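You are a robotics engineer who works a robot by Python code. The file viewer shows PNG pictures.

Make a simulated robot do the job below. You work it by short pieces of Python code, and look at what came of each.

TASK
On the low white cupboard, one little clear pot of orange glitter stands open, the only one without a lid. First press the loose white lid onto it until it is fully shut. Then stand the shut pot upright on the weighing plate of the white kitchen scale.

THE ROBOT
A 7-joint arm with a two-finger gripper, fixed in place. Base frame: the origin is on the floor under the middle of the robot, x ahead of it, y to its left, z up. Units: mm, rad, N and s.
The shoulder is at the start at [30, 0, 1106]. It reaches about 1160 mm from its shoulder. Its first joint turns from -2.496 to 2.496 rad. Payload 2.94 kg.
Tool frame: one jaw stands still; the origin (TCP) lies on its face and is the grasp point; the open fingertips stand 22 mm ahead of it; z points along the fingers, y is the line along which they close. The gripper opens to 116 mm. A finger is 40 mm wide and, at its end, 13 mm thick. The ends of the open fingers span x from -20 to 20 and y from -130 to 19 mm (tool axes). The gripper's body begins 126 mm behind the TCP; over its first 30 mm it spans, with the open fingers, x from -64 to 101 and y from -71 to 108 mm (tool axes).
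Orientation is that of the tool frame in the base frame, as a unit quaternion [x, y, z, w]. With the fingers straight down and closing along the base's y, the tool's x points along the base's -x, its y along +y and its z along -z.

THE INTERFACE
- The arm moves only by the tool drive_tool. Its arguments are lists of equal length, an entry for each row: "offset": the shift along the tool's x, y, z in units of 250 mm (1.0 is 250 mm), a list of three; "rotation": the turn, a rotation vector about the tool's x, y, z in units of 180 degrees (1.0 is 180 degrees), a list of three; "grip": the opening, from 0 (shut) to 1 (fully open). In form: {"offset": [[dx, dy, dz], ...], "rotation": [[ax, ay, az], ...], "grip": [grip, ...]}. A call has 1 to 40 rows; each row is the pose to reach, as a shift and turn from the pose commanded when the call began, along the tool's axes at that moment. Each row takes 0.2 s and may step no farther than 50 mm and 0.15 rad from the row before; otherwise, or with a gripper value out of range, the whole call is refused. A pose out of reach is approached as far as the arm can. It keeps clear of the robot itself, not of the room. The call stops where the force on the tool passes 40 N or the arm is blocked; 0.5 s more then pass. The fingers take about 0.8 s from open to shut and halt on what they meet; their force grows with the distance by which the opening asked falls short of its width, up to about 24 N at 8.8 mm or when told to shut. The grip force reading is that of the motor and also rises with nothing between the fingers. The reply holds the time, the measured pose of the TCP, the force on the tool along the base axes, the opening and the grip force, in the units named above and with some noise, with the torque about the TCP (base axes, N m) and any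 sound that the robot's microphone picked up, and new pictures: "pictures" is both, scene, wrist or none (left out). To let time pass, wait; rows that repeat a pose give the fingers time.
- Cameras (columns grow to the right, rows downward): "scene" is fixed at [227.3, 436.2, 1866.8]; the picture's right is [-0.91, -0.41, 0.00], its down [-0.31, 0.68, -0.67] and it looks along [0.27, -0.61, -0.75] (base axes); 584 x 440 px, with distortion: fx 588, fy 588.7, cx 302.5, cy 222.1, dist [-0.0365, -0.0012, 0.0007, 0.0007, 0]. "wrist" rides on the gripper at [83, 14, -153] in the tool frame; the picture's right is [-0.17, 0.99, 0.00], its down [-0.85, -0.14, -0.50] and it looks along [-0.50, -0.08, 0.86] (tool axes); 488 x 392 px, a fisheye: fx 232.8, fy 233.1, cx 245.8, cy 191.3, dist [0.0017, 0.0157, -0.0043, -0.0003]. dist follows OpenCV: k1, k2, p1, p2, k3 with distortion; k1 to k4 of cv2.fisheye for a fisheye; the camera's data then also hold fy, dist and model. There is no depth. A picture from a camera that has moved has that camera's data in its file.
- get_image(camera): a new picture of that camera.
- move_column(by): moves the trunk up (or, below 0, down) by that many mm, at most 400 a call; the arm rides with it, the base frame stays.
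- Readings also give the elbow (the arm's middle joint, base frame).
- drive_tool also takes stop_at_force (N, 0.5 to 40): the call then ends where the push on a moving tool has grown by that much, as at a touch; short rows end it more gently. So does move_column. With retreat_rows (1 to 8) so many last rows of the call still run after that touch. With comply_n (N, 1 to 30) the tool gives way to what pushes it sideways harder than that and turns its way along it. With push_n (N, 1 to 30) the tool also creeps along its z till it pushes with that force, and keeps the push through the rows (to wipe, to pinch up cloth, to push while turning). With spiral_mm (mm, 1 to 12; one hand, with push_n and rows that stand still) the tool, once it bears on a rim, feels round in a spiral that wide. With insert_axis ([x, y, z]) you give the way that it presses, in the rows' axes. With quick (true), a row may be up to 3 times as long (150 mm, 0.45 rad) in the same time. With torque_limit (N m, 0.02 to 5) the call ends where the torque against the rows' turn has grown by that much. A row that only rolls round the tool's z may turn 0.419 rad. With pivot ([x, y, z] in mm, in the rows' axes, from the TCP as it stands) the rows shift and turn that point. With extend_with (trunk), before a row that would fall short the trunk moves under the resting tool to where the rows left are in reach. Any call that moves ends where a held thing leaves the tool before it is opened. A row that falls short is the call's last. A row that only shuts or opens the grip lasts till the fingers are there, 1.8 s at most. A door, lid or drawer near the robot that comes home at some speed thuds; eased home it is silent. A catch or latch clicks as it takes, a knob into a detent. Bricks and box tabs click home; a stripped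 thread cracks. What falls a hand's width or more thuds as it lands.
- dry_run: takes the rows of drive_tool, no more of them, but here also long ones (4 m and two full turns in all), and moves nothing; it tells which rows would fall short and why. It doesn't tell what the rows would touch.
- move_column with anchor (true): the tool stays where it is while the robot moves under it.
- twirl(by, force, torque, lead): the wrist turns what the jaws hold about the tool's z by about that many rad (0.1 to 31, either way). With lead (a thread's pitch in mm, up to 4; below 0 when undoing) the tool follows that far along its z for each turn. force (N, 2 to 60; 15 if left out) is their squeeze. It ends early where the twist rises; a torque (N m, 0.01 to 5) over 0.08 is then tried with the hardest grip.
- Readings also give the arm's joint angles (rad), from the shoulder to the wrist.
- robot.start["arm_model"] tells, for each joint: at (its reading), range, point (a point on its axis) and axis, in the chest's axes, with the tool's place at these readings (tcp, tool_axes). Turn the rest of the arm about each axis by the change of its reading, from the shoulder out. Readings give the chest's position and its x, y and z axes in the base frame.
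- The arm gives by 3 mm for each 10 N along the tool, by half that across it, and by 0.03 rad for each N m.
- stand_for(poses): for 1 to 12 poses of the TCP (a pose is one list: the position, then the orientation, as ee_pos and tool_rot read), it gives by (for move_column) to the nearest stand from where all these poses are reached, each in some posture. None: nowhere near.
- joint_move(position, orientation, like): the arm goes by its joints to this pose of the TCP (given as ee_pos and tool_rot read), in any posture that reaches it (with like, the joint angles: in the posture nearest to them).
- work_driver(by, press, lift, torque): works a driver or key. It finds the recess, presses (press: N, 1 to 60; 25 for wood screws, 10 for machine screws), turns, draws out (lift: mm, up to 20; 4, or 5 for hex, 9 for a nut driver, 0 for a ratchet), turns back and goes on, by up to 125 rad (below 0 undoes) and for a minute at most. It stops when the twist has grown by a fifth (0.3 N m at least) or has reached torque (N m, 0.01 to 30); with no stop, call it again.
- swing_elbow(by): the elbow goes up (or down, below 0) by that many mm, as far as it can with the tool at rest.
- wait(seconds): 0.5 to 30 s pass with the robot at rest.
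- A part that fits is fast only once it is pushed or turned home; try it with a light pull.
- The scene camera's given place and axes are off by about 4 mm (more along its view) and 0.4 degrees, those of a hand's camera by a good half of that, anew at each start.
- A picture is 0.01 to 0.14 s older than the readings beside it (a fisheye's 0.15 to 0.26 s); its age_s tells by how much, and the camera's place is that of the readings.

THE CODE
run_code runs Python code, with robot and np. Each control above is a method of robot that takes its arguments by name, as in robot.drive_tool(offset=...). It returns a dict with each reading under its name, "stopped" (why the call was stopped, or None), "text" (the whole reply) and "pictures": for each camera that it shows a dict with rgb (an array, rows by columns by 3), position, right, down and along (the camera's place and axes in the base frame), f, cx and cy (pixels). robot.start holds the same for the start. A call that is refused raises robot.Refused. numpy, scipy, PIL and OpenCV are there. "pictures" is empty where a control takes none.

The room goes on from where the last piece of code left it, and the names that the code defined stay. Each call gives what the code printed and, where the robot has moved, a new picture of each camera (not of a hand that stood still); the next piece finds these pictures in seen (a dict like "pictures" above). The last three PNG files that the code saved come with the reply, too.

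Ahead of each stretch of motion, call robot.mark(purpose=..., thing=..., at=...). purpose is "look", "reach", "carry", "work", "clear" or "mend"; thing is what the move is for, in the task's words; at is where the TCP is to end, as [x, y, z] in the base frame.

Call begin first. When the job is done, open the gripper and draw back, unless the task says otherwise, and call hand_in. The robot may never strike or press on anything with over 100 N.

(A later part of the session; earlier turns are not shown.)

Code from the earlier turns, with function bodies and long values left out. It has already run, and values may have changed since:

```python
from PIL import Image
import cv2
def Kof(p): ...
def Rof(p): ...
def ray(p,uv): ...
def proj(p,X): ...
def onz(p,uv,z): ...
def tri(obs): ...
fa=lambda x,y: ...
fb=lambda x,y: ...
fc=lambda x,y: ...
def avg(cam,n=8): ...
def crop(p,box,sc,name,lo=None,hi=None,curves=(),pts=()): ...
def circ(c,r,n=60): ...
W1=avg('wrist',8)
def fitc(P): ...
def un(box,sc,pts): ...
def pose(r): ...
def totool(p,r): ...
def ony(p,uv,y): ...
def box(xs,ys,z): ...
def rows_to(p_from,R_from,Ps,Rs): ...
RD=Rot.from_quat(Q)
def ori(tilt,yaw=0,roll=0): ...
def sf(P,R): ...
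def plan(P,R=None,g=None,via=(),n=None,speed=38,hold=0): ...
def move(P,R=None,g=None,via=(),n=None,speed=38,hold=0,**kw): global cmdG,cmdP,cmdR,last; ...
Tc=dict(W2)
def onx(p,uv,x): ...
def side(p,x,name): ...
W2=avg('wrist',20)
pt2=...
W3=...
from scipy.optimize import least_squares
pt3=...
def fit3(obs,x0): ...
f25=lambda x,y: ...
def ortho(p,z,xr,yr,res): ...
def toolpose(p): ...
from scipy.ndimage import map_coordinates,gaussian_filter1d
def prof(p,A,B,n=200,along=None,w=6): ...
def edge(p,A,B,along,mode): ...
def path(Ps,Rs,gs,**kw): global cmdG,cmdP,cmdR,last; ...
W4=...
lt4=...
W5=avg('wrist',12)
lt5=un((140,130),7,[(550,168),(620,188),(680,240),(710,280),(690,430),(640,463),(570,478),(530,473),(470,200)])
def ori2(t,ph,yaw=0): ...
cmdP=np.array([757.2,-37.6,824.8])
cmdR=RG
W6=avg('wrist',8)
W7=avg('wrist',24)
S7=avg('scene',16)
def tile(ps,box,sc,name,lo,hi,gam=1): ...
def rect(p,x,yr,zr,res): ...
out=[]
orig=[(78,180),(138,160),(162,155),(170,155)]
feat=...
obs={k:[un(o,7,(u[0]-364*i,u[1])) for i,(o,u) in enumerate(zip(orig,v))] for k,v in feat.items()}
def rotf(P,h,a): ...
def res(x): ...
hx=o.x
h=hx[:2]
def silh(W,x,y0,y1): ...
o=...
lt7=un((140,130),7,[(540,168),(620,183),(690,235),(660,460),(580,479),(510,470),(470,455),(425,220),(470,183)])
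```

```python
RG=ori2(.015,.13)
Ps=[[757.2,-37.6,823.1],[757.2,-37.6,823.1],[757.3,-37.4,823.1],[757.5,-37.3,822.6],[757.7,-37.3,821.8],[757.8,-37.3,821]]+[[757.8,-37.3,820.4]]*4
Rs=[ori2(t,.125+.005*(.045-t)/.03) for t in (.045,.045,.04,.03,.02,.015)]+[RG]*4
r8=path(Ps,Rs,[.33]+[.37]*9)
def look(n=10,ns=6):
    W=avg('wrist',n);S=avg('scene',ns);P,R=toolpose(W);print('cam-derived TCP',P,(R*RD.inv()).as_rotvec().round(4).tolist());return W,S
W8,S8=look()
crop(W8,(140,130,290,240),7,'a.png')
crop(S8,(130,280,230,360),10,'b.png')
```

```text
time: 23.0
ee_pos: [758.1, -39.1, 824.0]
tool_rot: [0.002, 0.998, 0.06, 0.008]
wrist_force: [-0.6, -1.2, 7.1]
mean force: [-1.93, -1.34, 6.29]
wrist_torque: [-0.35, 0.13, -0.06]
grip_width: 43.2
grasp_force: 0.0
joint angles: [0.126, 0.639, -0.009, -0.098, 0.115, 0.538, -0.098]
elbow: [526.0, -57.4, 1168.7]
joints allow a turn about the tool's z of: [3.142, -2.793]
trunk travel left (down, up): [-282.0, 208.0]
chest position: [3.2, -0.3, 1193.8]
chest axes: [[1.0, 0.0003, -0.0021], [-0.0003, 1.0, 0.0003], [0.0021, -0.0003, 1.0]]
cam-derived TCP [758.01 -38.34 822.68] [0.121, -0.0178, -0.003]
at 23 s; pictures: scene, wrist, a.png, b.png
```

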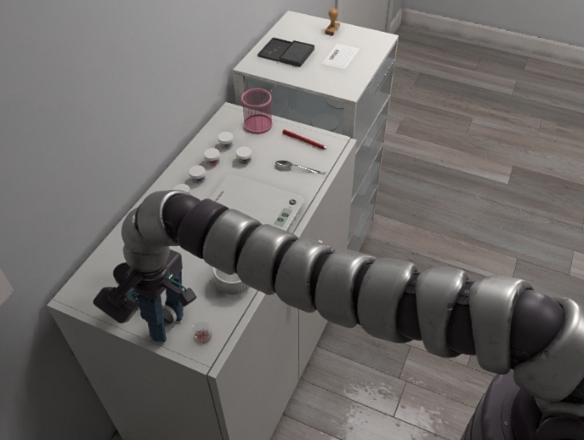

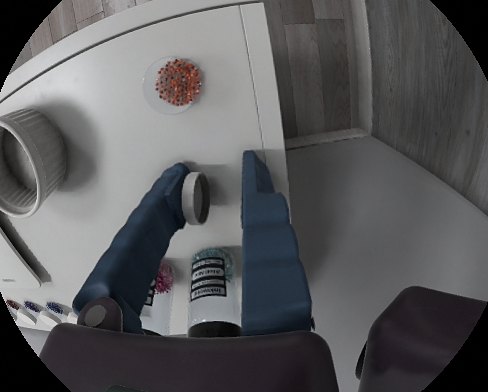

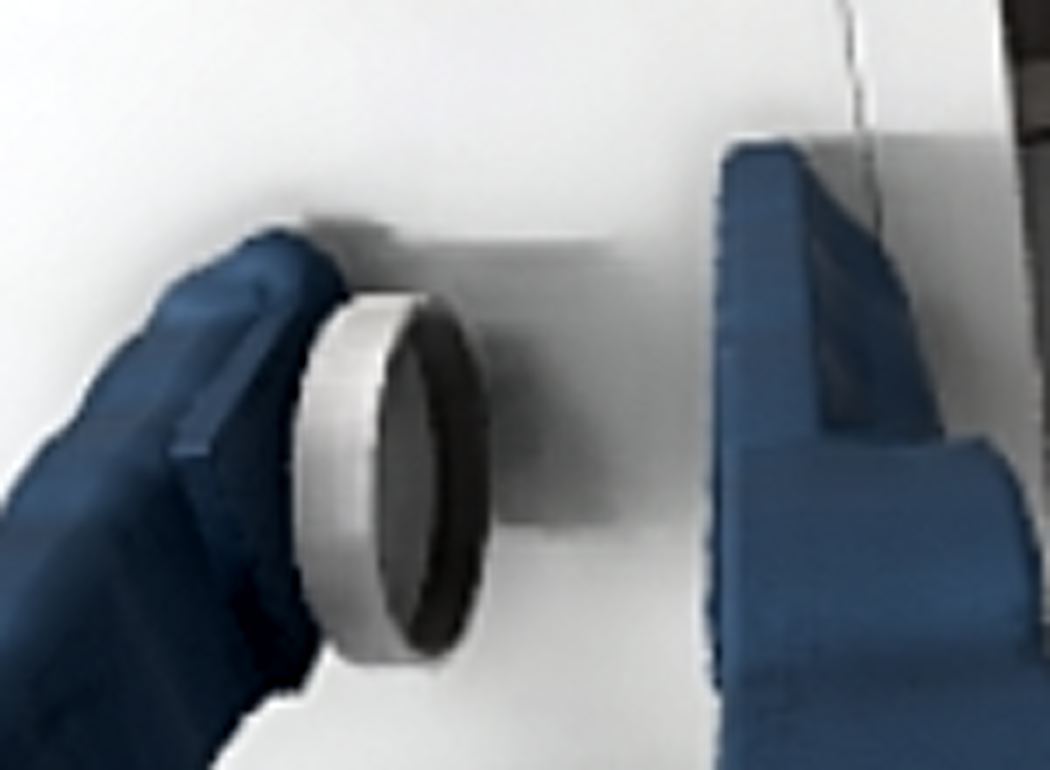

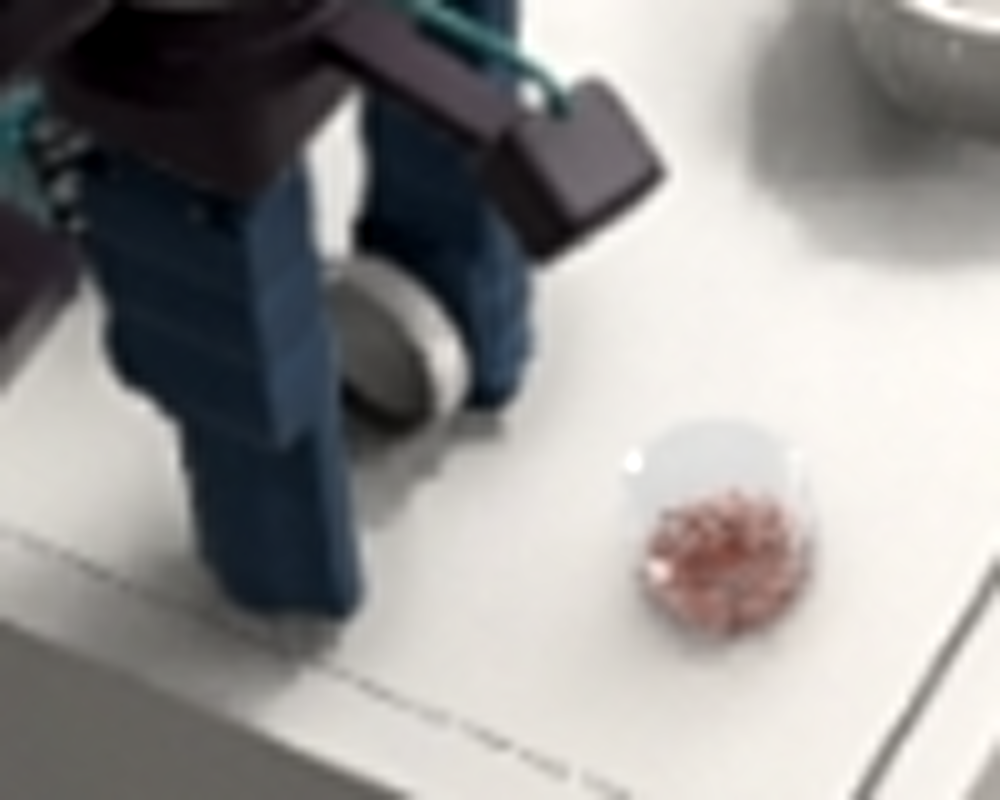

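```python
def edges(p,z,xg,ys_,xb):
    E={'gap':[],'side':[],'back':[]}
    g=np.array(p['rgb'],float)
    def ok(X,need=60):
        u=proj(p,X)
        if not(3<u[0]<g.shape[1]-4 and 3<u[1]<g.shape[0]-4): return False
        c=g[int(u[1]),int(u[0])];return c.mean()>need and abs(c[2]-c[0])<12
    for y in range(-780,-20,20):
        if ok([xg-9,y,z]) and ok([xg+9,y,z]) and ok([xg,y-15,z],40) and ok([xg,y+15,z],40): E['gap'].append(proj(p,edge(p,[xg-7,y,z],[xg+7,y,z],[0,.5,0],'dark')))
    for x in range(640,1010,15):
        if ok([x,ys_-9,z]) and ok([x,ys_+9,z],25): E['side'].append(proj(p,edge(p,[x,ys_-8,z],[x,ys_+8,z],[.5,0,0],'fall')))
    for y in range(-760,-5,15):
        if ok([xb-18,y,z],90) and ok([xb+18,y,z],50) and ok([xb-30,y,z],90): E['back'].append(proj(p,edge(p,[xb-14,y,z],[xb+14,y,z],[0,.5,0],'fall')))
    return {k:np.array(v) for k,v in E.items()}
views={'1':W1,'2':W2,'3':W3,'4':W4,'6':W6,'8':W8}
EE={k:edges(p,799,619 if k=='1' else 626,-7 if k=='1' else 0,1014 if k=='1' else 1021) for k,p in views.items()}
for k in EE: print(k,{n:(len(v),np.round(np.median(onz(views[k],v,799)[:,1 if n=='side' else 0]),1)) for n,v in EE[k].items() if len(v)})
pt4=un((128,48),13,[(500,148),(380,172),(270,232),(180,335),(135,480),(145,600),(200,725),(290,835),(410,900),(530,912),(650,875),(745,790),(740,222),(830,315),(885,430)])
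print(fitc(onz(W4,pt4,828)),fitc(onz(W3,pt3,828)),fitc(onz(W2,pt2,828)))
W8=avg('wrist',20)
crop(W8,(160,152,230,236),12,'a.png',lo=5,hi=170)
crop(W8,(132,44,214,124),13,'b.png',lo=70,hi=175)
crop(W2,(40,130,75,165),20,'c.png')
```

```text
1 {'gap': (30, np.float64(617.8)), 'side': (23, np.float64(-8.7)), 'back': (24, np.float64(1012.9))}
2 {'gap': (28, np.float64(625.4)), 'side': (25, np.float64(-0.8)), 'back': (18, np.float64(1023.5))}
3 {'gap': (10, np.float64(626.2)), 'side': (9, np.float64(-0.4)), 'back': (24, np.float64(1019.5))}
4 {'gap': (11, np.float64(625.6)), 'side': (9, np.float64(-2.0)), 'back': (24, np.float64(1021.4))}
6 {'gap': (9, np.float64(625.9)), 'side': (10, np.float64(-2.3)), 'back': (11, np.float64(1019.7))}
8 {'gap': (9, np.float64(625.7)), 'side': (10, np.float64(-0.2)), 'back': (10, np.float64(1017.5))}
(array([675.27, -73.21]), np.float64(19.114390601805443), np.float64(0.41381633245703037)) (array([675.2 , -70.91]), np.float64(18.87006126689985), np.float64(0.35433368512148916)) (array([675.89, -71.95]), np.float64(19.255326570413285), np.float64(0.25252771902869026))
at 23 s; pictures: a.png, b.png, c.png
```

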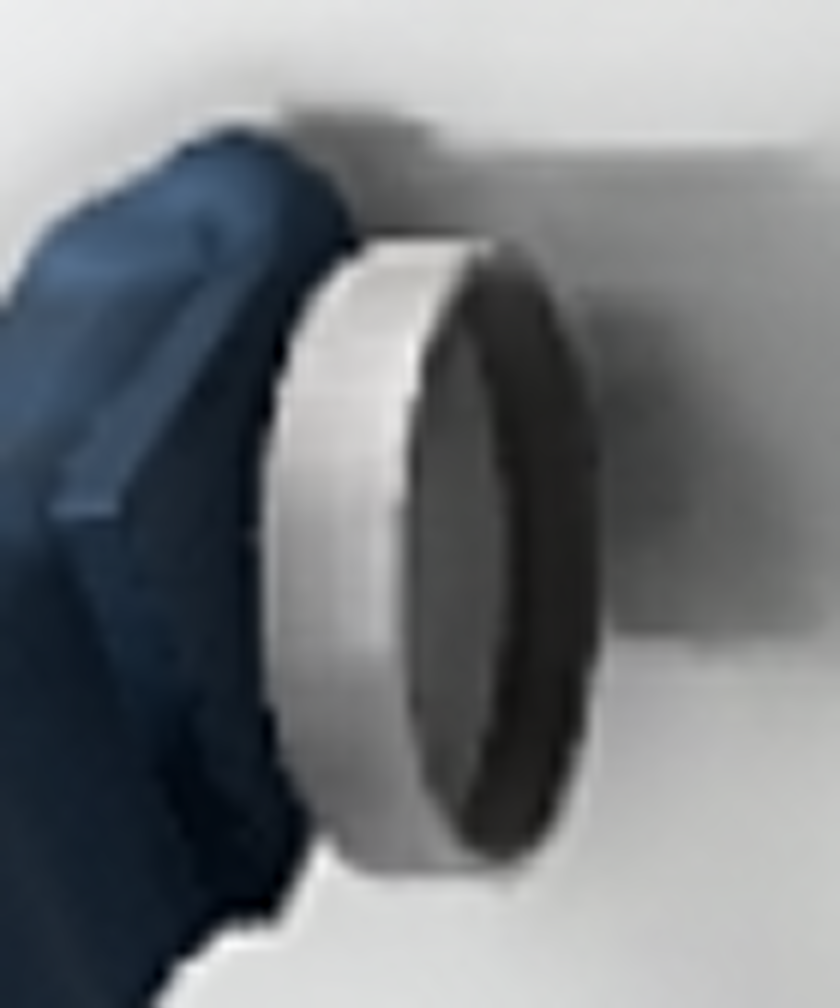

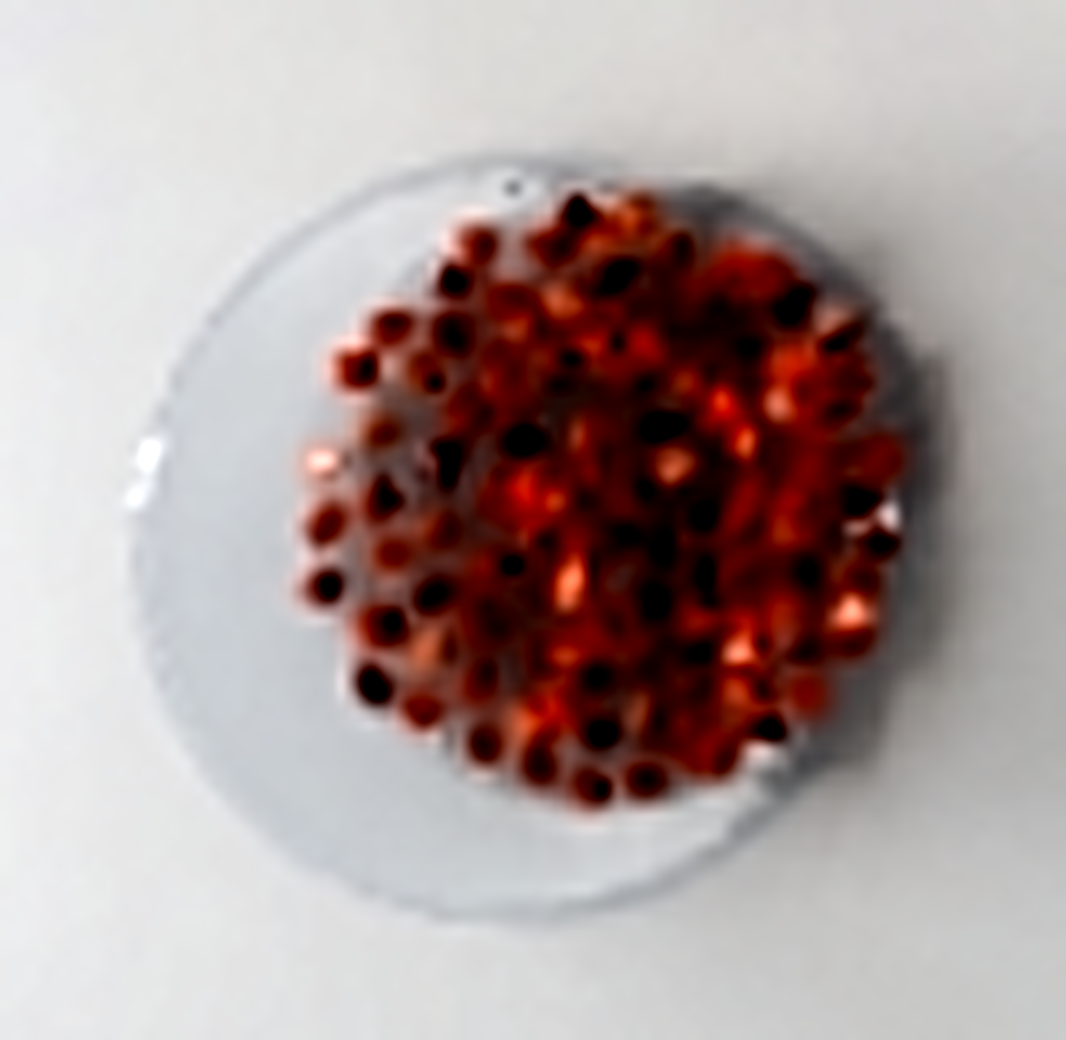

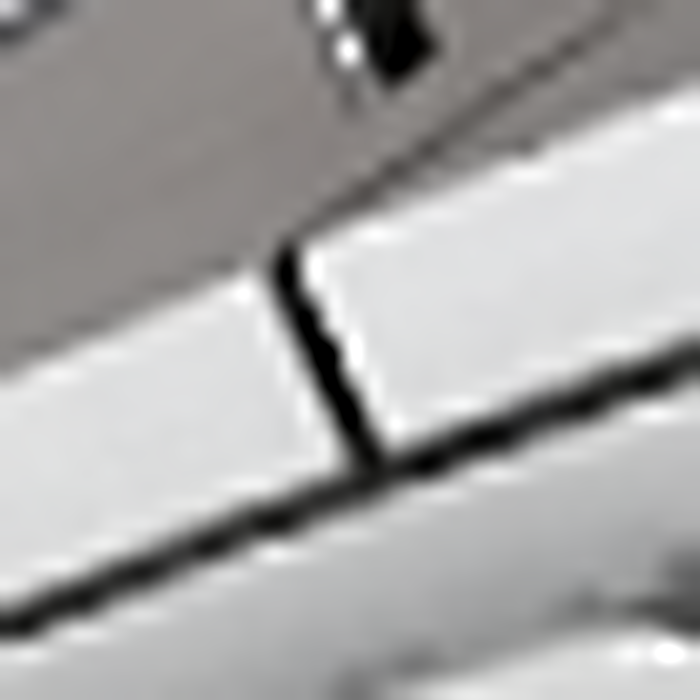

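```python
rimo=un((160,152),12,[(500,240),(545,275),(583,360),(602,480),(600,620),(580,760),(545,845),(505,872)])
rimi=un((160,152),12,[(465,268),(428,340),(408,450),(402,580),(412,710),(440,810),(490,860)])
top=un((160,152),12,[(370,240),(320,290),(283,370),(262,480),(260,610),(278,730),(315,825),(370,873)])
def c3(c,n,r,N=400):
    n=n/np.linalg.norm(n);a=np.cross(n,[1,0,0.]);a/=np.linalg.norm(a);b=np.cross(n,a);t=np.linspace(0,2*np.pi,N,endpoint=False)
    return c+r*(np.outer(np.cos(t),a)+np.outer(np.sin(t),b))
def dcur(p,C,uv):
    q=proj(p,C);i=np.argmin(((uv[:,None]-q[None])**2).sum(2),1);t=q[(i+1)%len(q)]-q[i-1];t/=np.linalg.norm(t,axis=1)[:,None];e=uv-q[i]
    return e[:,0]*t[:,1]-e[:,1]*t[:,0]
for rr in (20,20.5):
    def f(x):
        n=np.array([x[3],1,x[4]]);n/=np.linalg.norm(n)
        return np.r_[dcur(W8,c3(x[:3],n,rr),rimo),dcur(W8,c3(x[:3],n,rr-1),rimi),dcur(W8,c3(x[:3]-n*x[5],n,rr-.3),top)]
    o=least_squares(f,[757,-76,820,0,.1,8.5]);print(rr,o.x,np.std(o.fun));lx=o.x
P8,R8=toolpose(W8)
def fang(op): return np.interp(op,[27.9,34.4,56.4,116.1],[hx[4],hx[3],0,hx[2]])
print([P8+R8.apply(rotf(q,h,fang(43.2))) for q in ([0,-59.84,-22.5],[0,-61.6,10.3],[0,-62,18])])
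n=np.array([lx[3],1,lx[4]]);n/=np.linalg.norm(n)
crop(W8,(160,152,230,236),12,'a.png',lo=5,hi=170,curves=[proj(W8,c3(lx[:3],n,20.5,80)),proj(W8,c3(lx[:3]-n*lx[5],n,20.2,80))])
```

```text
20 [759.   -72.35 825.56   0.09   0.25   8.33] 0.22312343219840128
20.5 [761.22 -73.11 821.76   0.09   0.25   8.55] 0.22105317053755727
[array([757.51, -90.83, 839.25]), array([758.1 , -85.39, 806.86]), array([758.24, -84.1 , 799.26])]
at 23 s; pictures: a.png
```

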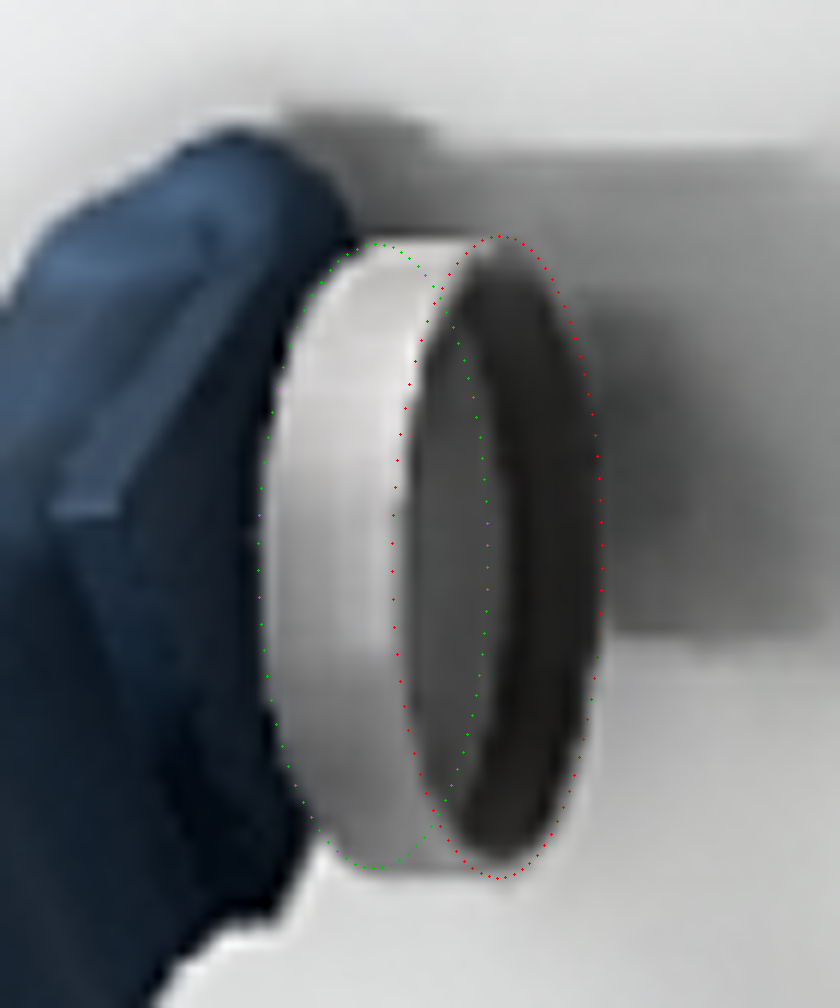

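```python
robot.mark(purpose='mend',thing='loose white lid',at=[758,-19,843])
ys=[-37.3,-37.3,-37,-36.3,-35,-33,-30.5,-28,-25.5,-23,-21,-19.5,-19]
zs=[822.5,825.5,829.5,833.5,837.5,840.5,842,842.5,842.5,842.5,842.5,842.5,842.5]
ph=np.interp(np.arange(13),[0,8],[.13,.06])
Ps=[[757.8,y,z] for y,z in zip(ys,zs)];Rs=[ori2(.015,p) for p in ph]
o,ro=rows_to(cmdP,cmdR,Ps,Rs);d=robot.dry_run(offset=o,rotation=ro,grip=[.37]*13)['text'];print(d)
if 'every row' in d:
    r9=path(Ps,Rs,[.37]*13)
    W9,S9=look()
    crop(W9,(140,110,290,240),7,'a.png')
    crop(S9,(130,280,230,360),10,'b.png')
```

```text
every row is in reach
time: 25.7
ee_pos: [757.0, -20.2, 844.1]
tool_rot: [0.001, 0.999, 0.031, 0.009]
wrist_force: [0.0, -0.1, 1.5]
wrist_torque: [-0.04, 0.03, 0.03]
grip_width: 43.2
grasp_force: 0.0
joint angles: [0.047, 0.571, 0.007, -0.003, 0.066, 0.476, -0.07]
elbow: [533.7, -27.6, 1223.0]
joints allow a turn about the tool's z of: [3.142, -2.967]
trunk travel left (down, up): [-287.0, 203.0]
chest position: [2.7, -0.3, 1192.9]
chest axes: [[1.0, 0.0, -0.0026], [0.0, 1.0, 0.0001], [0.0026, -0.0001, 1.0]]
cam-derived TCP [756.4  -19.72 843.68] [0.0636, -0.0163, 0.0007]
at 26 s; pictures: scene, wrist, a.png, b.png
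```

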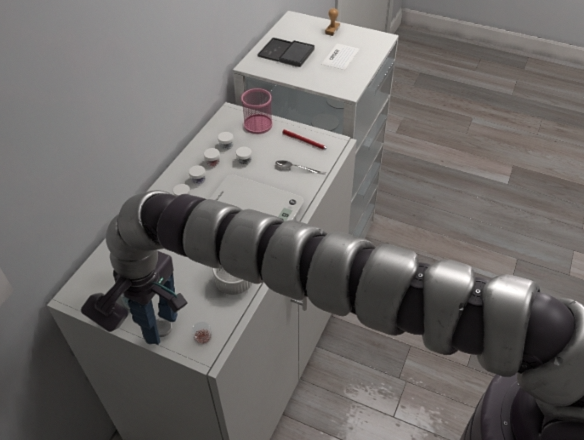

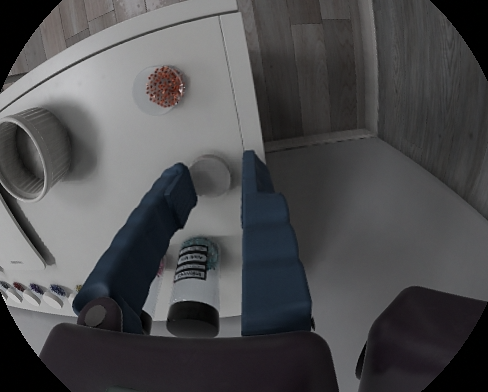

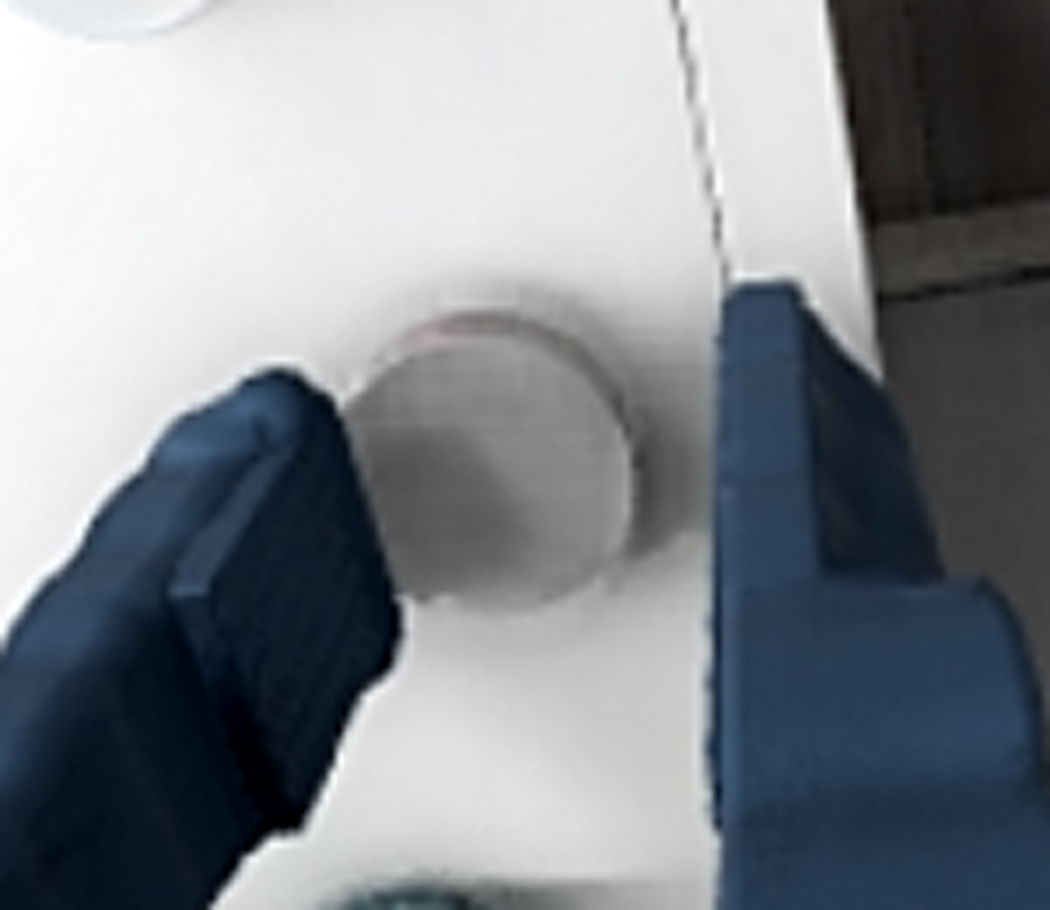

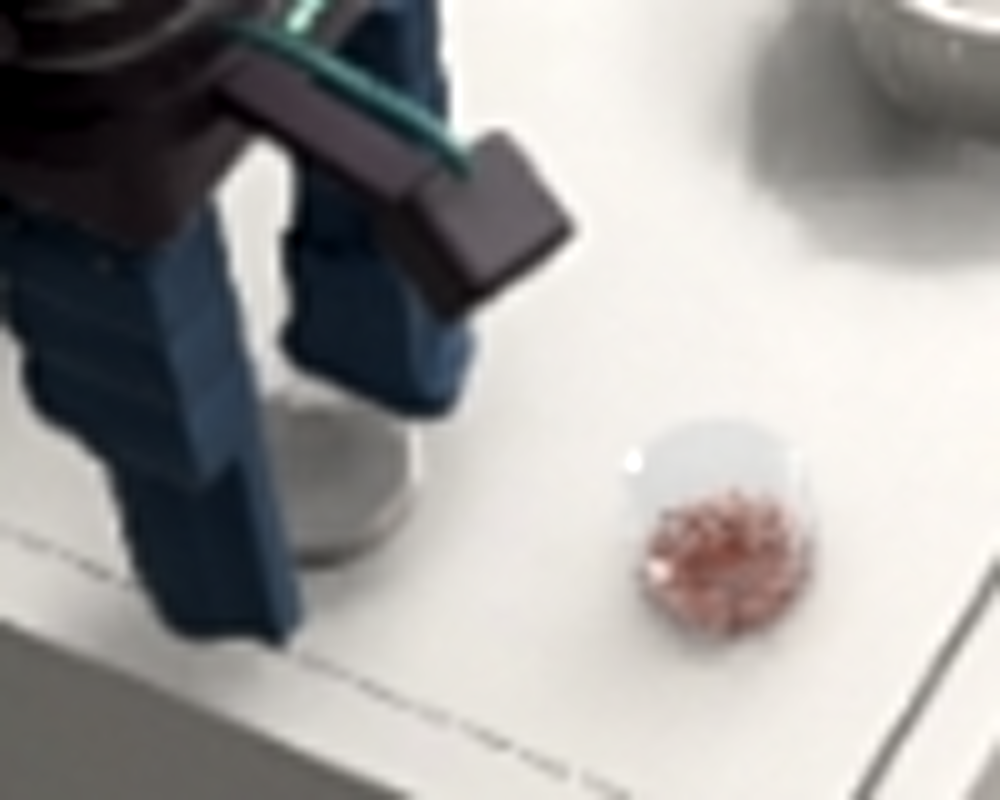

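```python
lt9=un((140,110),7,[(480,333),(550,350),(610,405),(633,480),(620,555),(570,598),(490,612),(420,597),(355,395),(410,350)])
print(fitc(onz(W9,lt9,807.7)))
E=edges(W9,799,626,0,1021);print({n:(len(v),np.round(np.median(onz(W9,v,799)[:,1 if n=='side' else 0]),1)) for n,v in E.items() if len(v)})
for x in (758,760,762,764,766):
    print(x,[robot.dry_run(**dict(zip(('offset','rotation'),rows_to(cmdP,cmdR,[[x,-28,817]],[ori2(t,.06)]))),grip=[.4])['text'][:9] for t in (0,.01,.02,.03)])
for t in (0,.01,.02):
    print(t,[sf([x,-28,818],ori2(t,.06)) for x in (755,758,761,764,767)])
```

```text
(array([762.28, -52.61]), np.float64(20.324025053168036), np.float64(0.4706538723499164))
{'gap': (11, np.float64(624.7)), 'side': (8, np.float64(1.0)), 'back': (23, np.float64(1020.2))}
758 ['would fal', 'every row', 'every row', 'every row']
760 ['would fal', 'every row', 'every row', 'every row']
762 ['would fal', 'would fal', 'every row', 'every row']
764 ['would fal', 'would fal', 'every row', 'every row']
766 ['would fal', 'would fal', 'would fal', 'every row']
0 [-100.0, -100.0, -100.0, None, None]
0.01 [0.0, -100.0, -100.0, -100.0, None]
0.02 [0.0, 0.0, -100.0, -100.0, -100.0]
at 26 s; pictures: scene, wrist
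```

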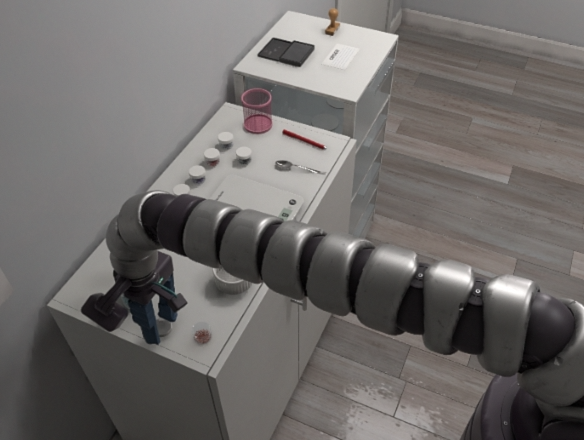

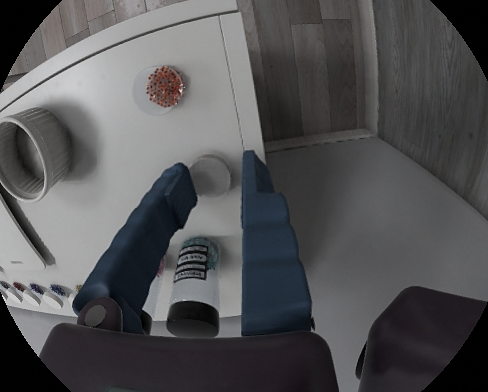

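```python
robot.mark(purpose='mend',thing='loose white lid',at=[758,-31,821])
RG=ori2(.015,.06)
ys=[-21,-24.5,-28,-29.5,-29.5,-29.5,-29.5,-29.5,-29.5]+[-29.5]*4
zs=[842,840.5,838,834.5,830.5,826.5,823.5,821.3,819.7]+[818.5]*4
Ps=[[758,y,z] for y,z in zip(ys,zs)]
r10=path(Ps,[RG]*13,[.425]*13)
W10,S10=look()
crop(W10,(140,130,290,240),7,'a.png')
crop(S10,(130,280,230,360),10,'b.png')
```

```text
time: 28.4
ee_pos: [758.5, -30.1, 822.8]
tool_rot: [0.0, 0.999, 0.032, 0.008]
wrist_force: [1.8, 0.7, 6.2]
mean force: [1.29, -0.09, 5.67]
wrist_torque: [0.04, 0.08, 0.01]
grip_width: 49.1
grasp_force: 0.1
joint angles: [0.059, 0.618, 0.009, -0.065, 0.068, 0.511, -0.079]
elbow: [531.6, -34.7, 1185.0]
joints allow a turn about the tool's z of: [2.967, -2.967]
trunk travel left (down, up): [-287.0, 203.0]
chest position: [2.4, -0.4, 1193.0]
chest axes: [[1.0, 0.0, -0.0023], [0.0, 1.0, 0.0002], [0.0023, -0.0002, 1.0]]
cam-derived TCP [759.85 -29.83 820.37] [0.0633, -0.0127, 0.0008]
at 28 s; pictures: scene, wrist, a.png, b.png
```

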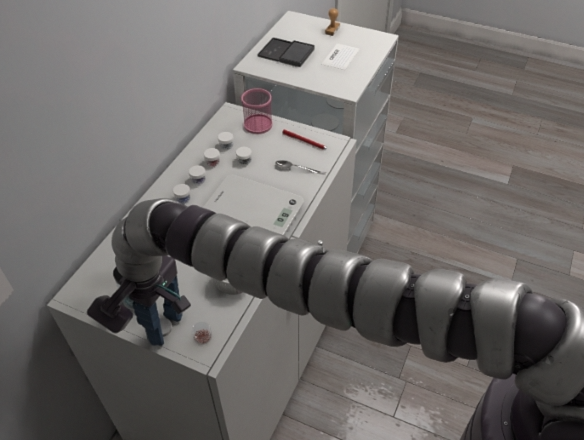

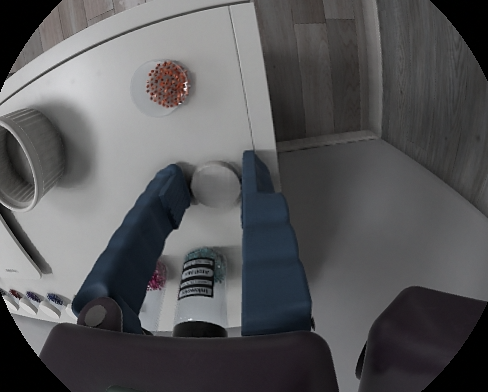

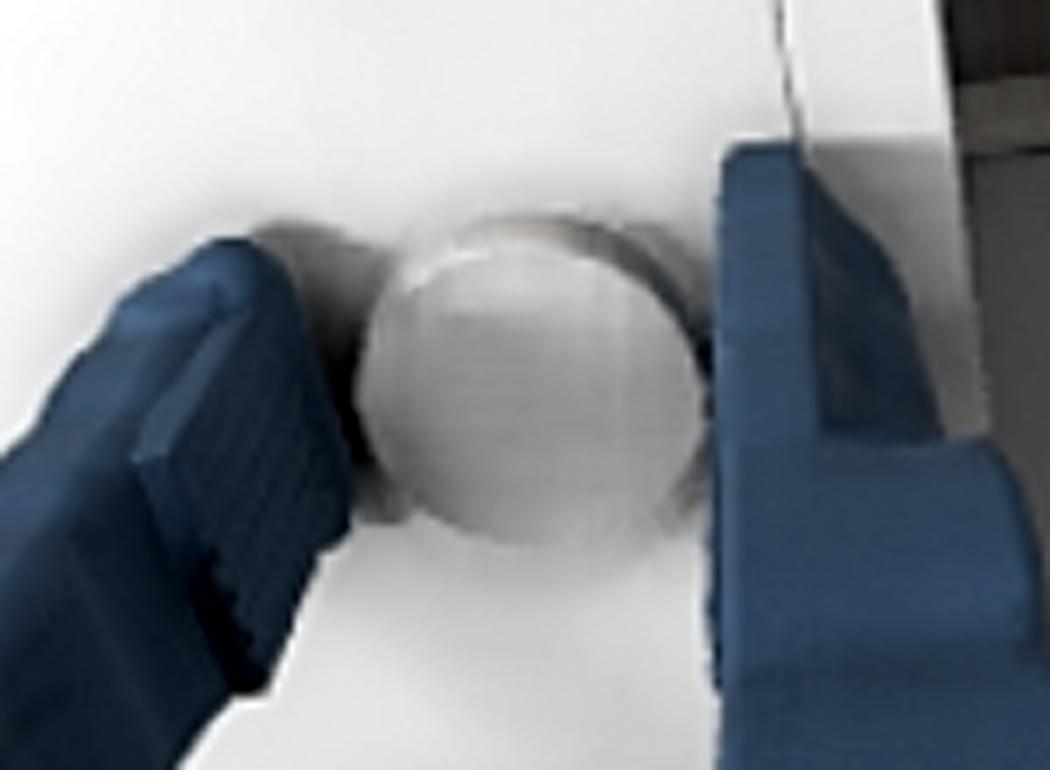

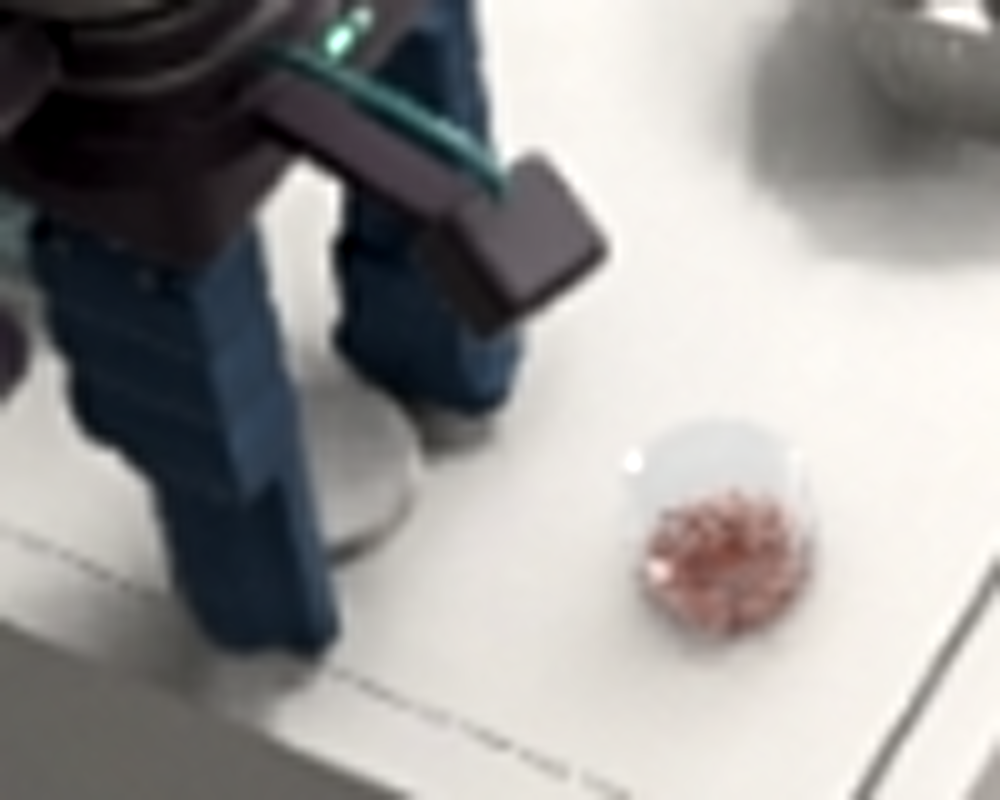

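```python
RG=ori2(.015,.115)
Ps=[[758,-30,818.6],[758,-30.6,818.9]]+[[758,-31,819.2]]*4
r11=path(Ps,[ori2(.015,.078),ori2(.015,.1)]+[RG]*4,[.39]+[.365]*5)
W11,S11=look()
crop(W11,(140,130,290,240),7,'a.png')
```

```text
time: 30.1
ee_pos: [758.2, -31.5, 822.9]
tool_rot: [0.002, 0.999, 0.053, 0.008]
wrist_force: [-0.7, -0.8, 8.3]
mean force: [-1.52, -0.57, 8.35]
wrist_torque: [-0.41, 0.11, -0.01]
grip_width: 41.9
grasp_force: 0.1
joint angles: [0.136, 0.62, -0.028, -0.066, 0.093, 0.513, -0.082]
elbow: [529.1, -50.7, 1184.9]
joints allow a turn about the tool's z of: [2.967, -2.793]
trunk travel left (down, up): [-287.0, 203.0]
chest position: [2.5, -1.5, 1193.2]
chest axes: [[1.0, 0.0001, -0.002], [-0.0001, 1.0, 0.0004], [0.002, -0.0004, 1.0]]
cam-derived TCP [758.45 -31.77 822.2 ] [0.1073, -0.0161, -0.0024]
at 30 s; pictures: scene, wrist, a.png
```

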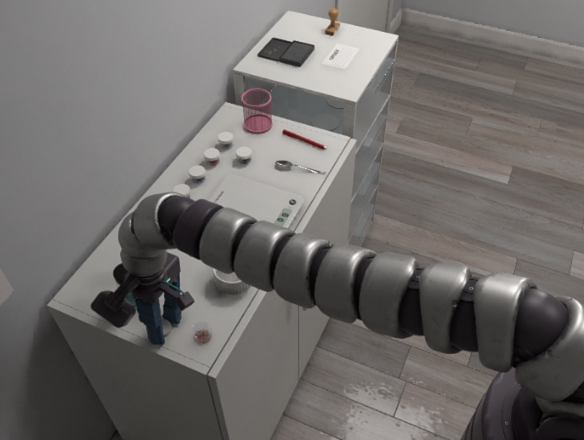

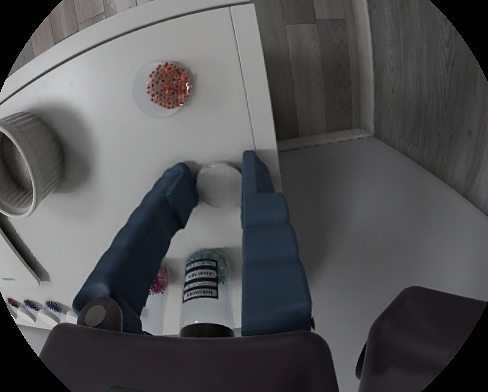

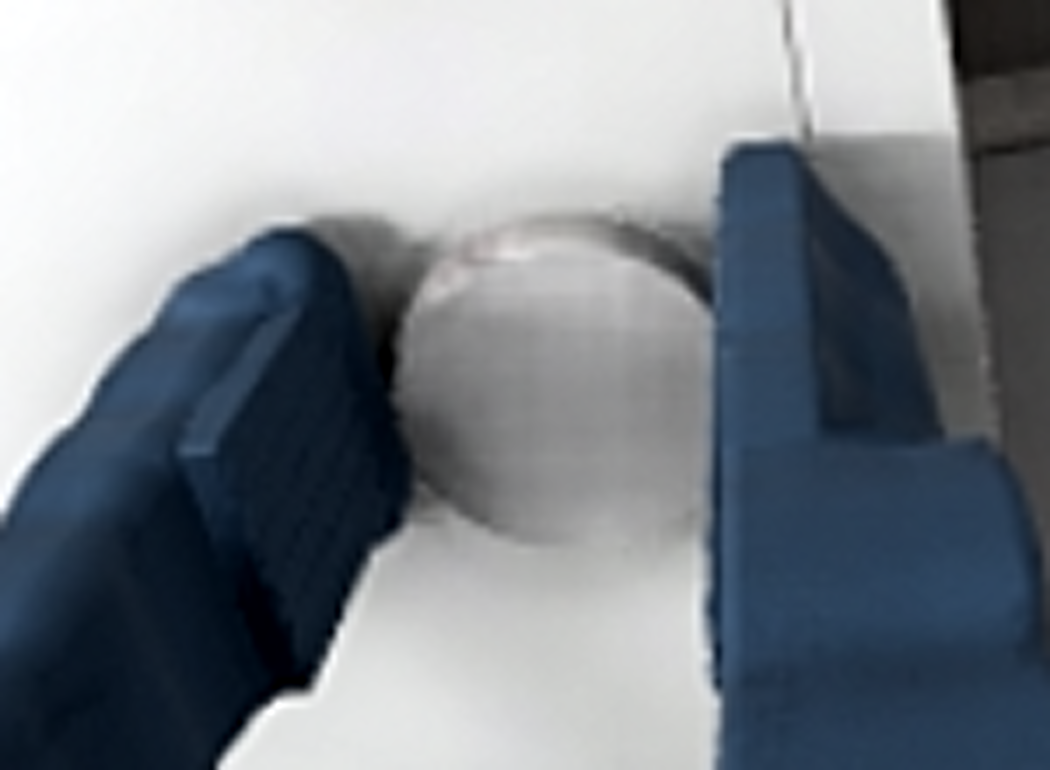

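```python
r12=path([cmdP]*4,[RG]*4,[.332]*4)
W12,S12=look()
crop(W12,(140,130,290,240),7,'a.png')
```

```text
time: 31.0
ee_pos: [758.5, -33.3, 822.7]
tool_rot: [0.003, 0.998, 0.054, 0.01]
wrist_force: [-0.9, -2.5, 5.5]
mean force: [-1.4, -1.83, 5.68]
wrist_torque: [-0.3, 0.12, -0.05]
grip_width: 40.9
grasp_force: 6.6
joint angles: [0.14, 0.614, -0.03, -0.056, 0.094, 0.504, -0.084]
elbow: [528.6, -50.7, 1190.6]
joints allow a turn about the tool's z of: [2.967, -2.793]
trunk travel left (down, up): [-287.0, 203.0]
chest position: [2.6, -1.6, 1193.2]
chest axes: [[1.0, -0.0001, -0.0022], [0.0001, 1.0, 0.0005], [0.0022, -0.0005, 1.0]]
cam-derived TCP [757.96 -33.26 820.62] [0.1082, -0.0189, -0.0061]
at 31 s; pictures: scene, wrist, a.png
```

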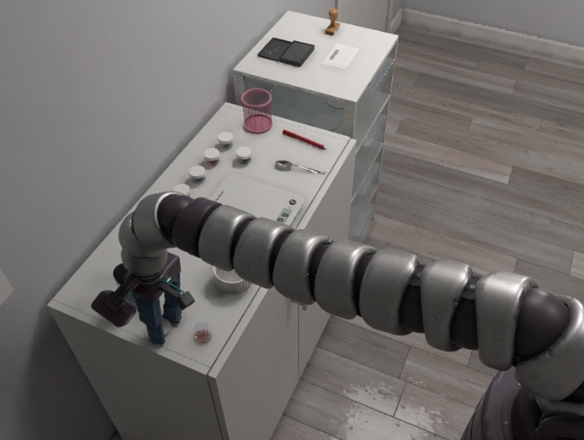

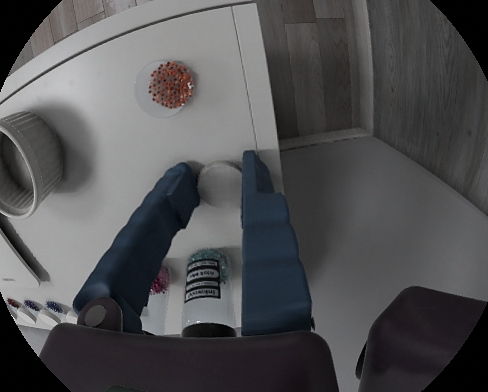

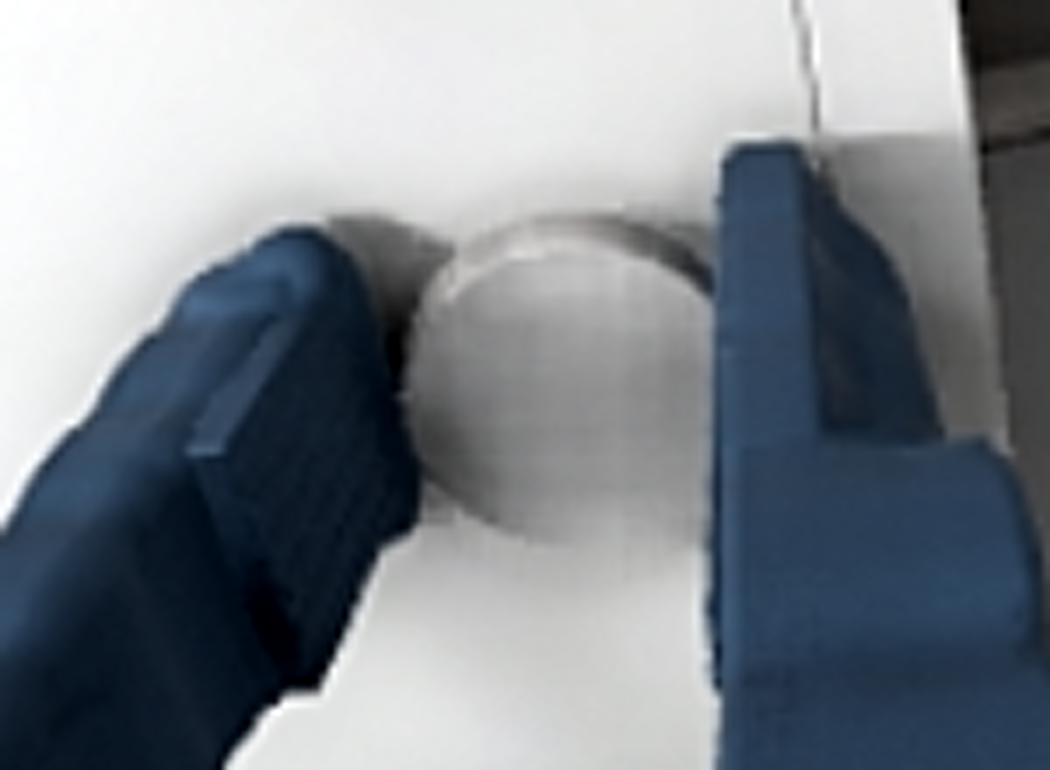

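```python
robot.mark(purpose='carry',thing='loose white lid',at=[670,-52,856])
Ps=[[758,-31.3,820.5],[758,-31.6,822],[758,-31.8,824],[757.7,-31.9,826.5],[757.2,-32,829.5],[756.5,-32.2,832]]
r13=path(Ps,[ori2(.016,.112)]+[ori2(.017,.108)]*5,[.332]*6)
W13,S13=look(16,8)
crop(W13,(140,130,290,240),7,'a.png')
crop(S13,(130,280,230,360),10,'b.png')
```

```text
time: 32.7
ee_pos: [757.1, -31.5, 833.1]
tool_rot: [-0.002, 0.998, 0.055, 0.01]
wrist_force: [0.2, -0.4, 0.5]
wrist_torque: [0.0, 0.01, 0.01]
grip_width: 40.5
grasp_force: 5.8
joint angles: [0.15, 0.59, -0.035, -0.024, 0.096, 0.487, -0.093]
elbow: [529.4, -53.7, 1207.1]
joints allow a turn about the tool's z of: [3.142, -2.967]
trunk travel left (down, up): [-287.0, 203.0]
chest position: [2.9, 0.0, 1193.6]
chest axes: [[1.0, 0.0, -0.0027], [0.0, 1.0, 0.0003], [0.0027, -0.0003, 1.0]]
cam-derived TCP [757.19 -33.96 832.04] [0.1088, -0.0175, 0.0022]
at 33 s; pictures: scene, wrist, a.png, b.png
```

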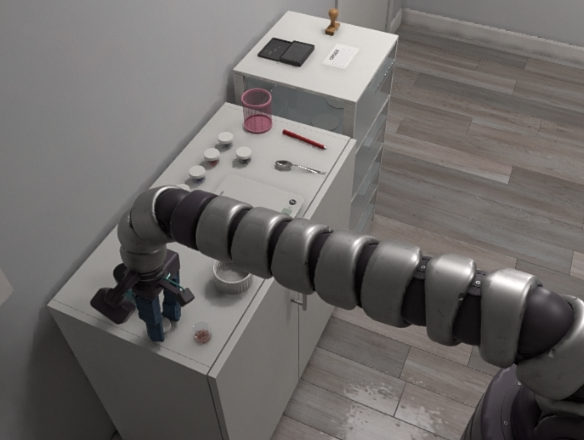

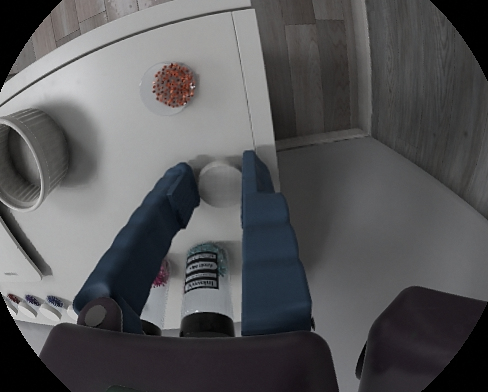

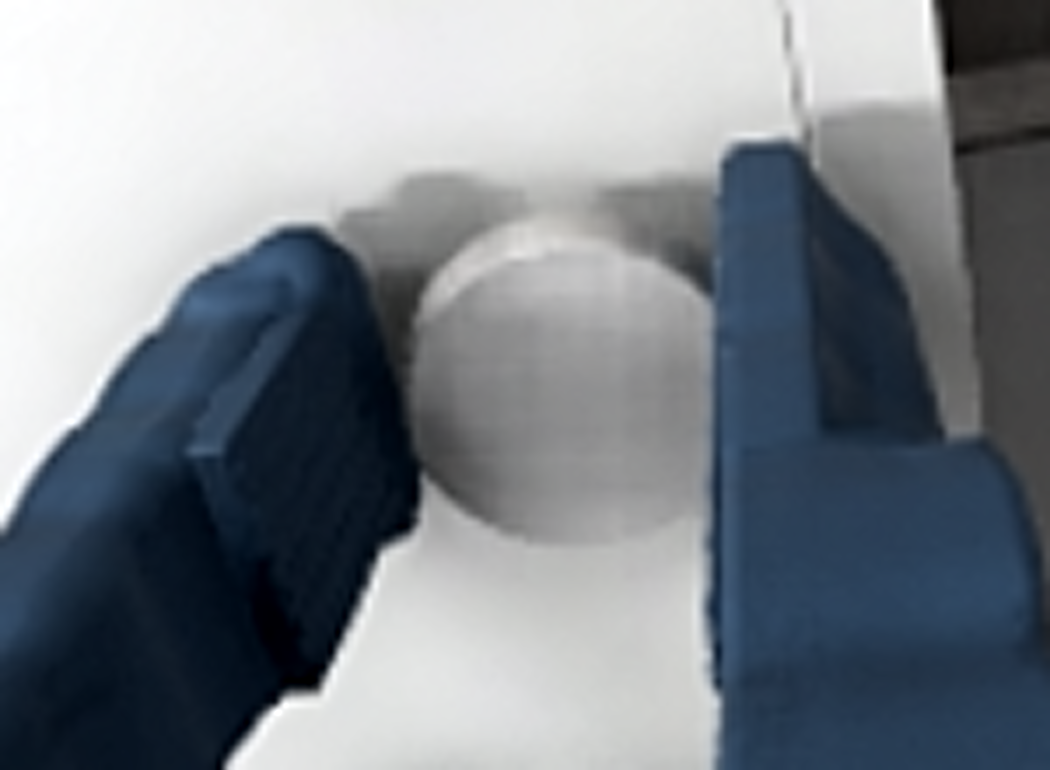

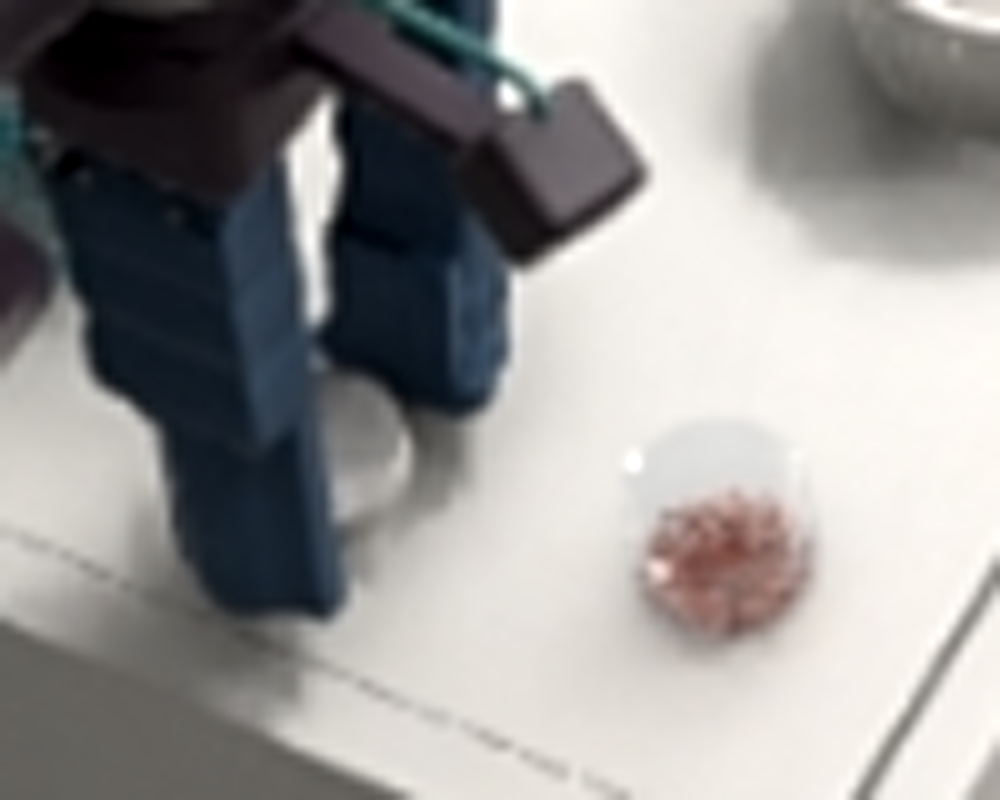

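```python
def circedge(p,c,r,mode,angs,span=2.5,chan=None):
    g=np.array(p['rgb'],float);g=g.mean(2) if chan is None else chan(g)
    out=[];sc=[]
    for a in angs:
        rr=np.linspace(r-span,r+span,61);v=0
        for da in (-.05,0,.05):
            X=np.c_[c[0]+rr*np.cos(a+da),c[1]+rr*np.sin(a+da),np.full(61,c[2])];uv=proj(p,X);v=v+map_coordinates(g,[uv[:,1],uv[:,0]],order=3)/3
        d=gaussian_filter1d(v,3,order=1);d={'rise':d,'fall':-d,'abs':abs(d)}[mode];i=np.argmax(d)
        out.append(proj(p,[c[0]+rr[i]*np.cos(a),c[1]+rr[i]*np.sin(a),c[2]]))
    return np.array(out)
def lines(W):
    E=edges(W,799,626,0,1021);return {n:(len(v),float(np.round(np.median(onz(W,v,799)[:,1 if n=='side' else 0]),1))) for n,v in E.items() if len(v)}
for n,W in (('11',W11),('12',W12),('13',W13)): print(n,lines(W))
W13=avg('wrist',24)
crop(W13,(188,150,254,216),15,'a.png',lo=30,hi=160)
crop(W12,(188,150,254,216),15,'b.png',lo=30,hi=160)
crop(W13,(130,50,208,126),13,'c.png',lo=70,hi=175)
```

```text
11 {'gap': (9, 626.7), 'side': (9, -0.8), 'back': (10, 1021.1)}
12 {'gap': (9, 626.1), 'side': (9, -0.8), 'back': (10, 1017.6)}
13 {'gap': (11, 626.5), 'side': (9, -2.2), 'back': (12, 1018.3)}
at 33 s; pictures: a.png, b.png, c.png
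```

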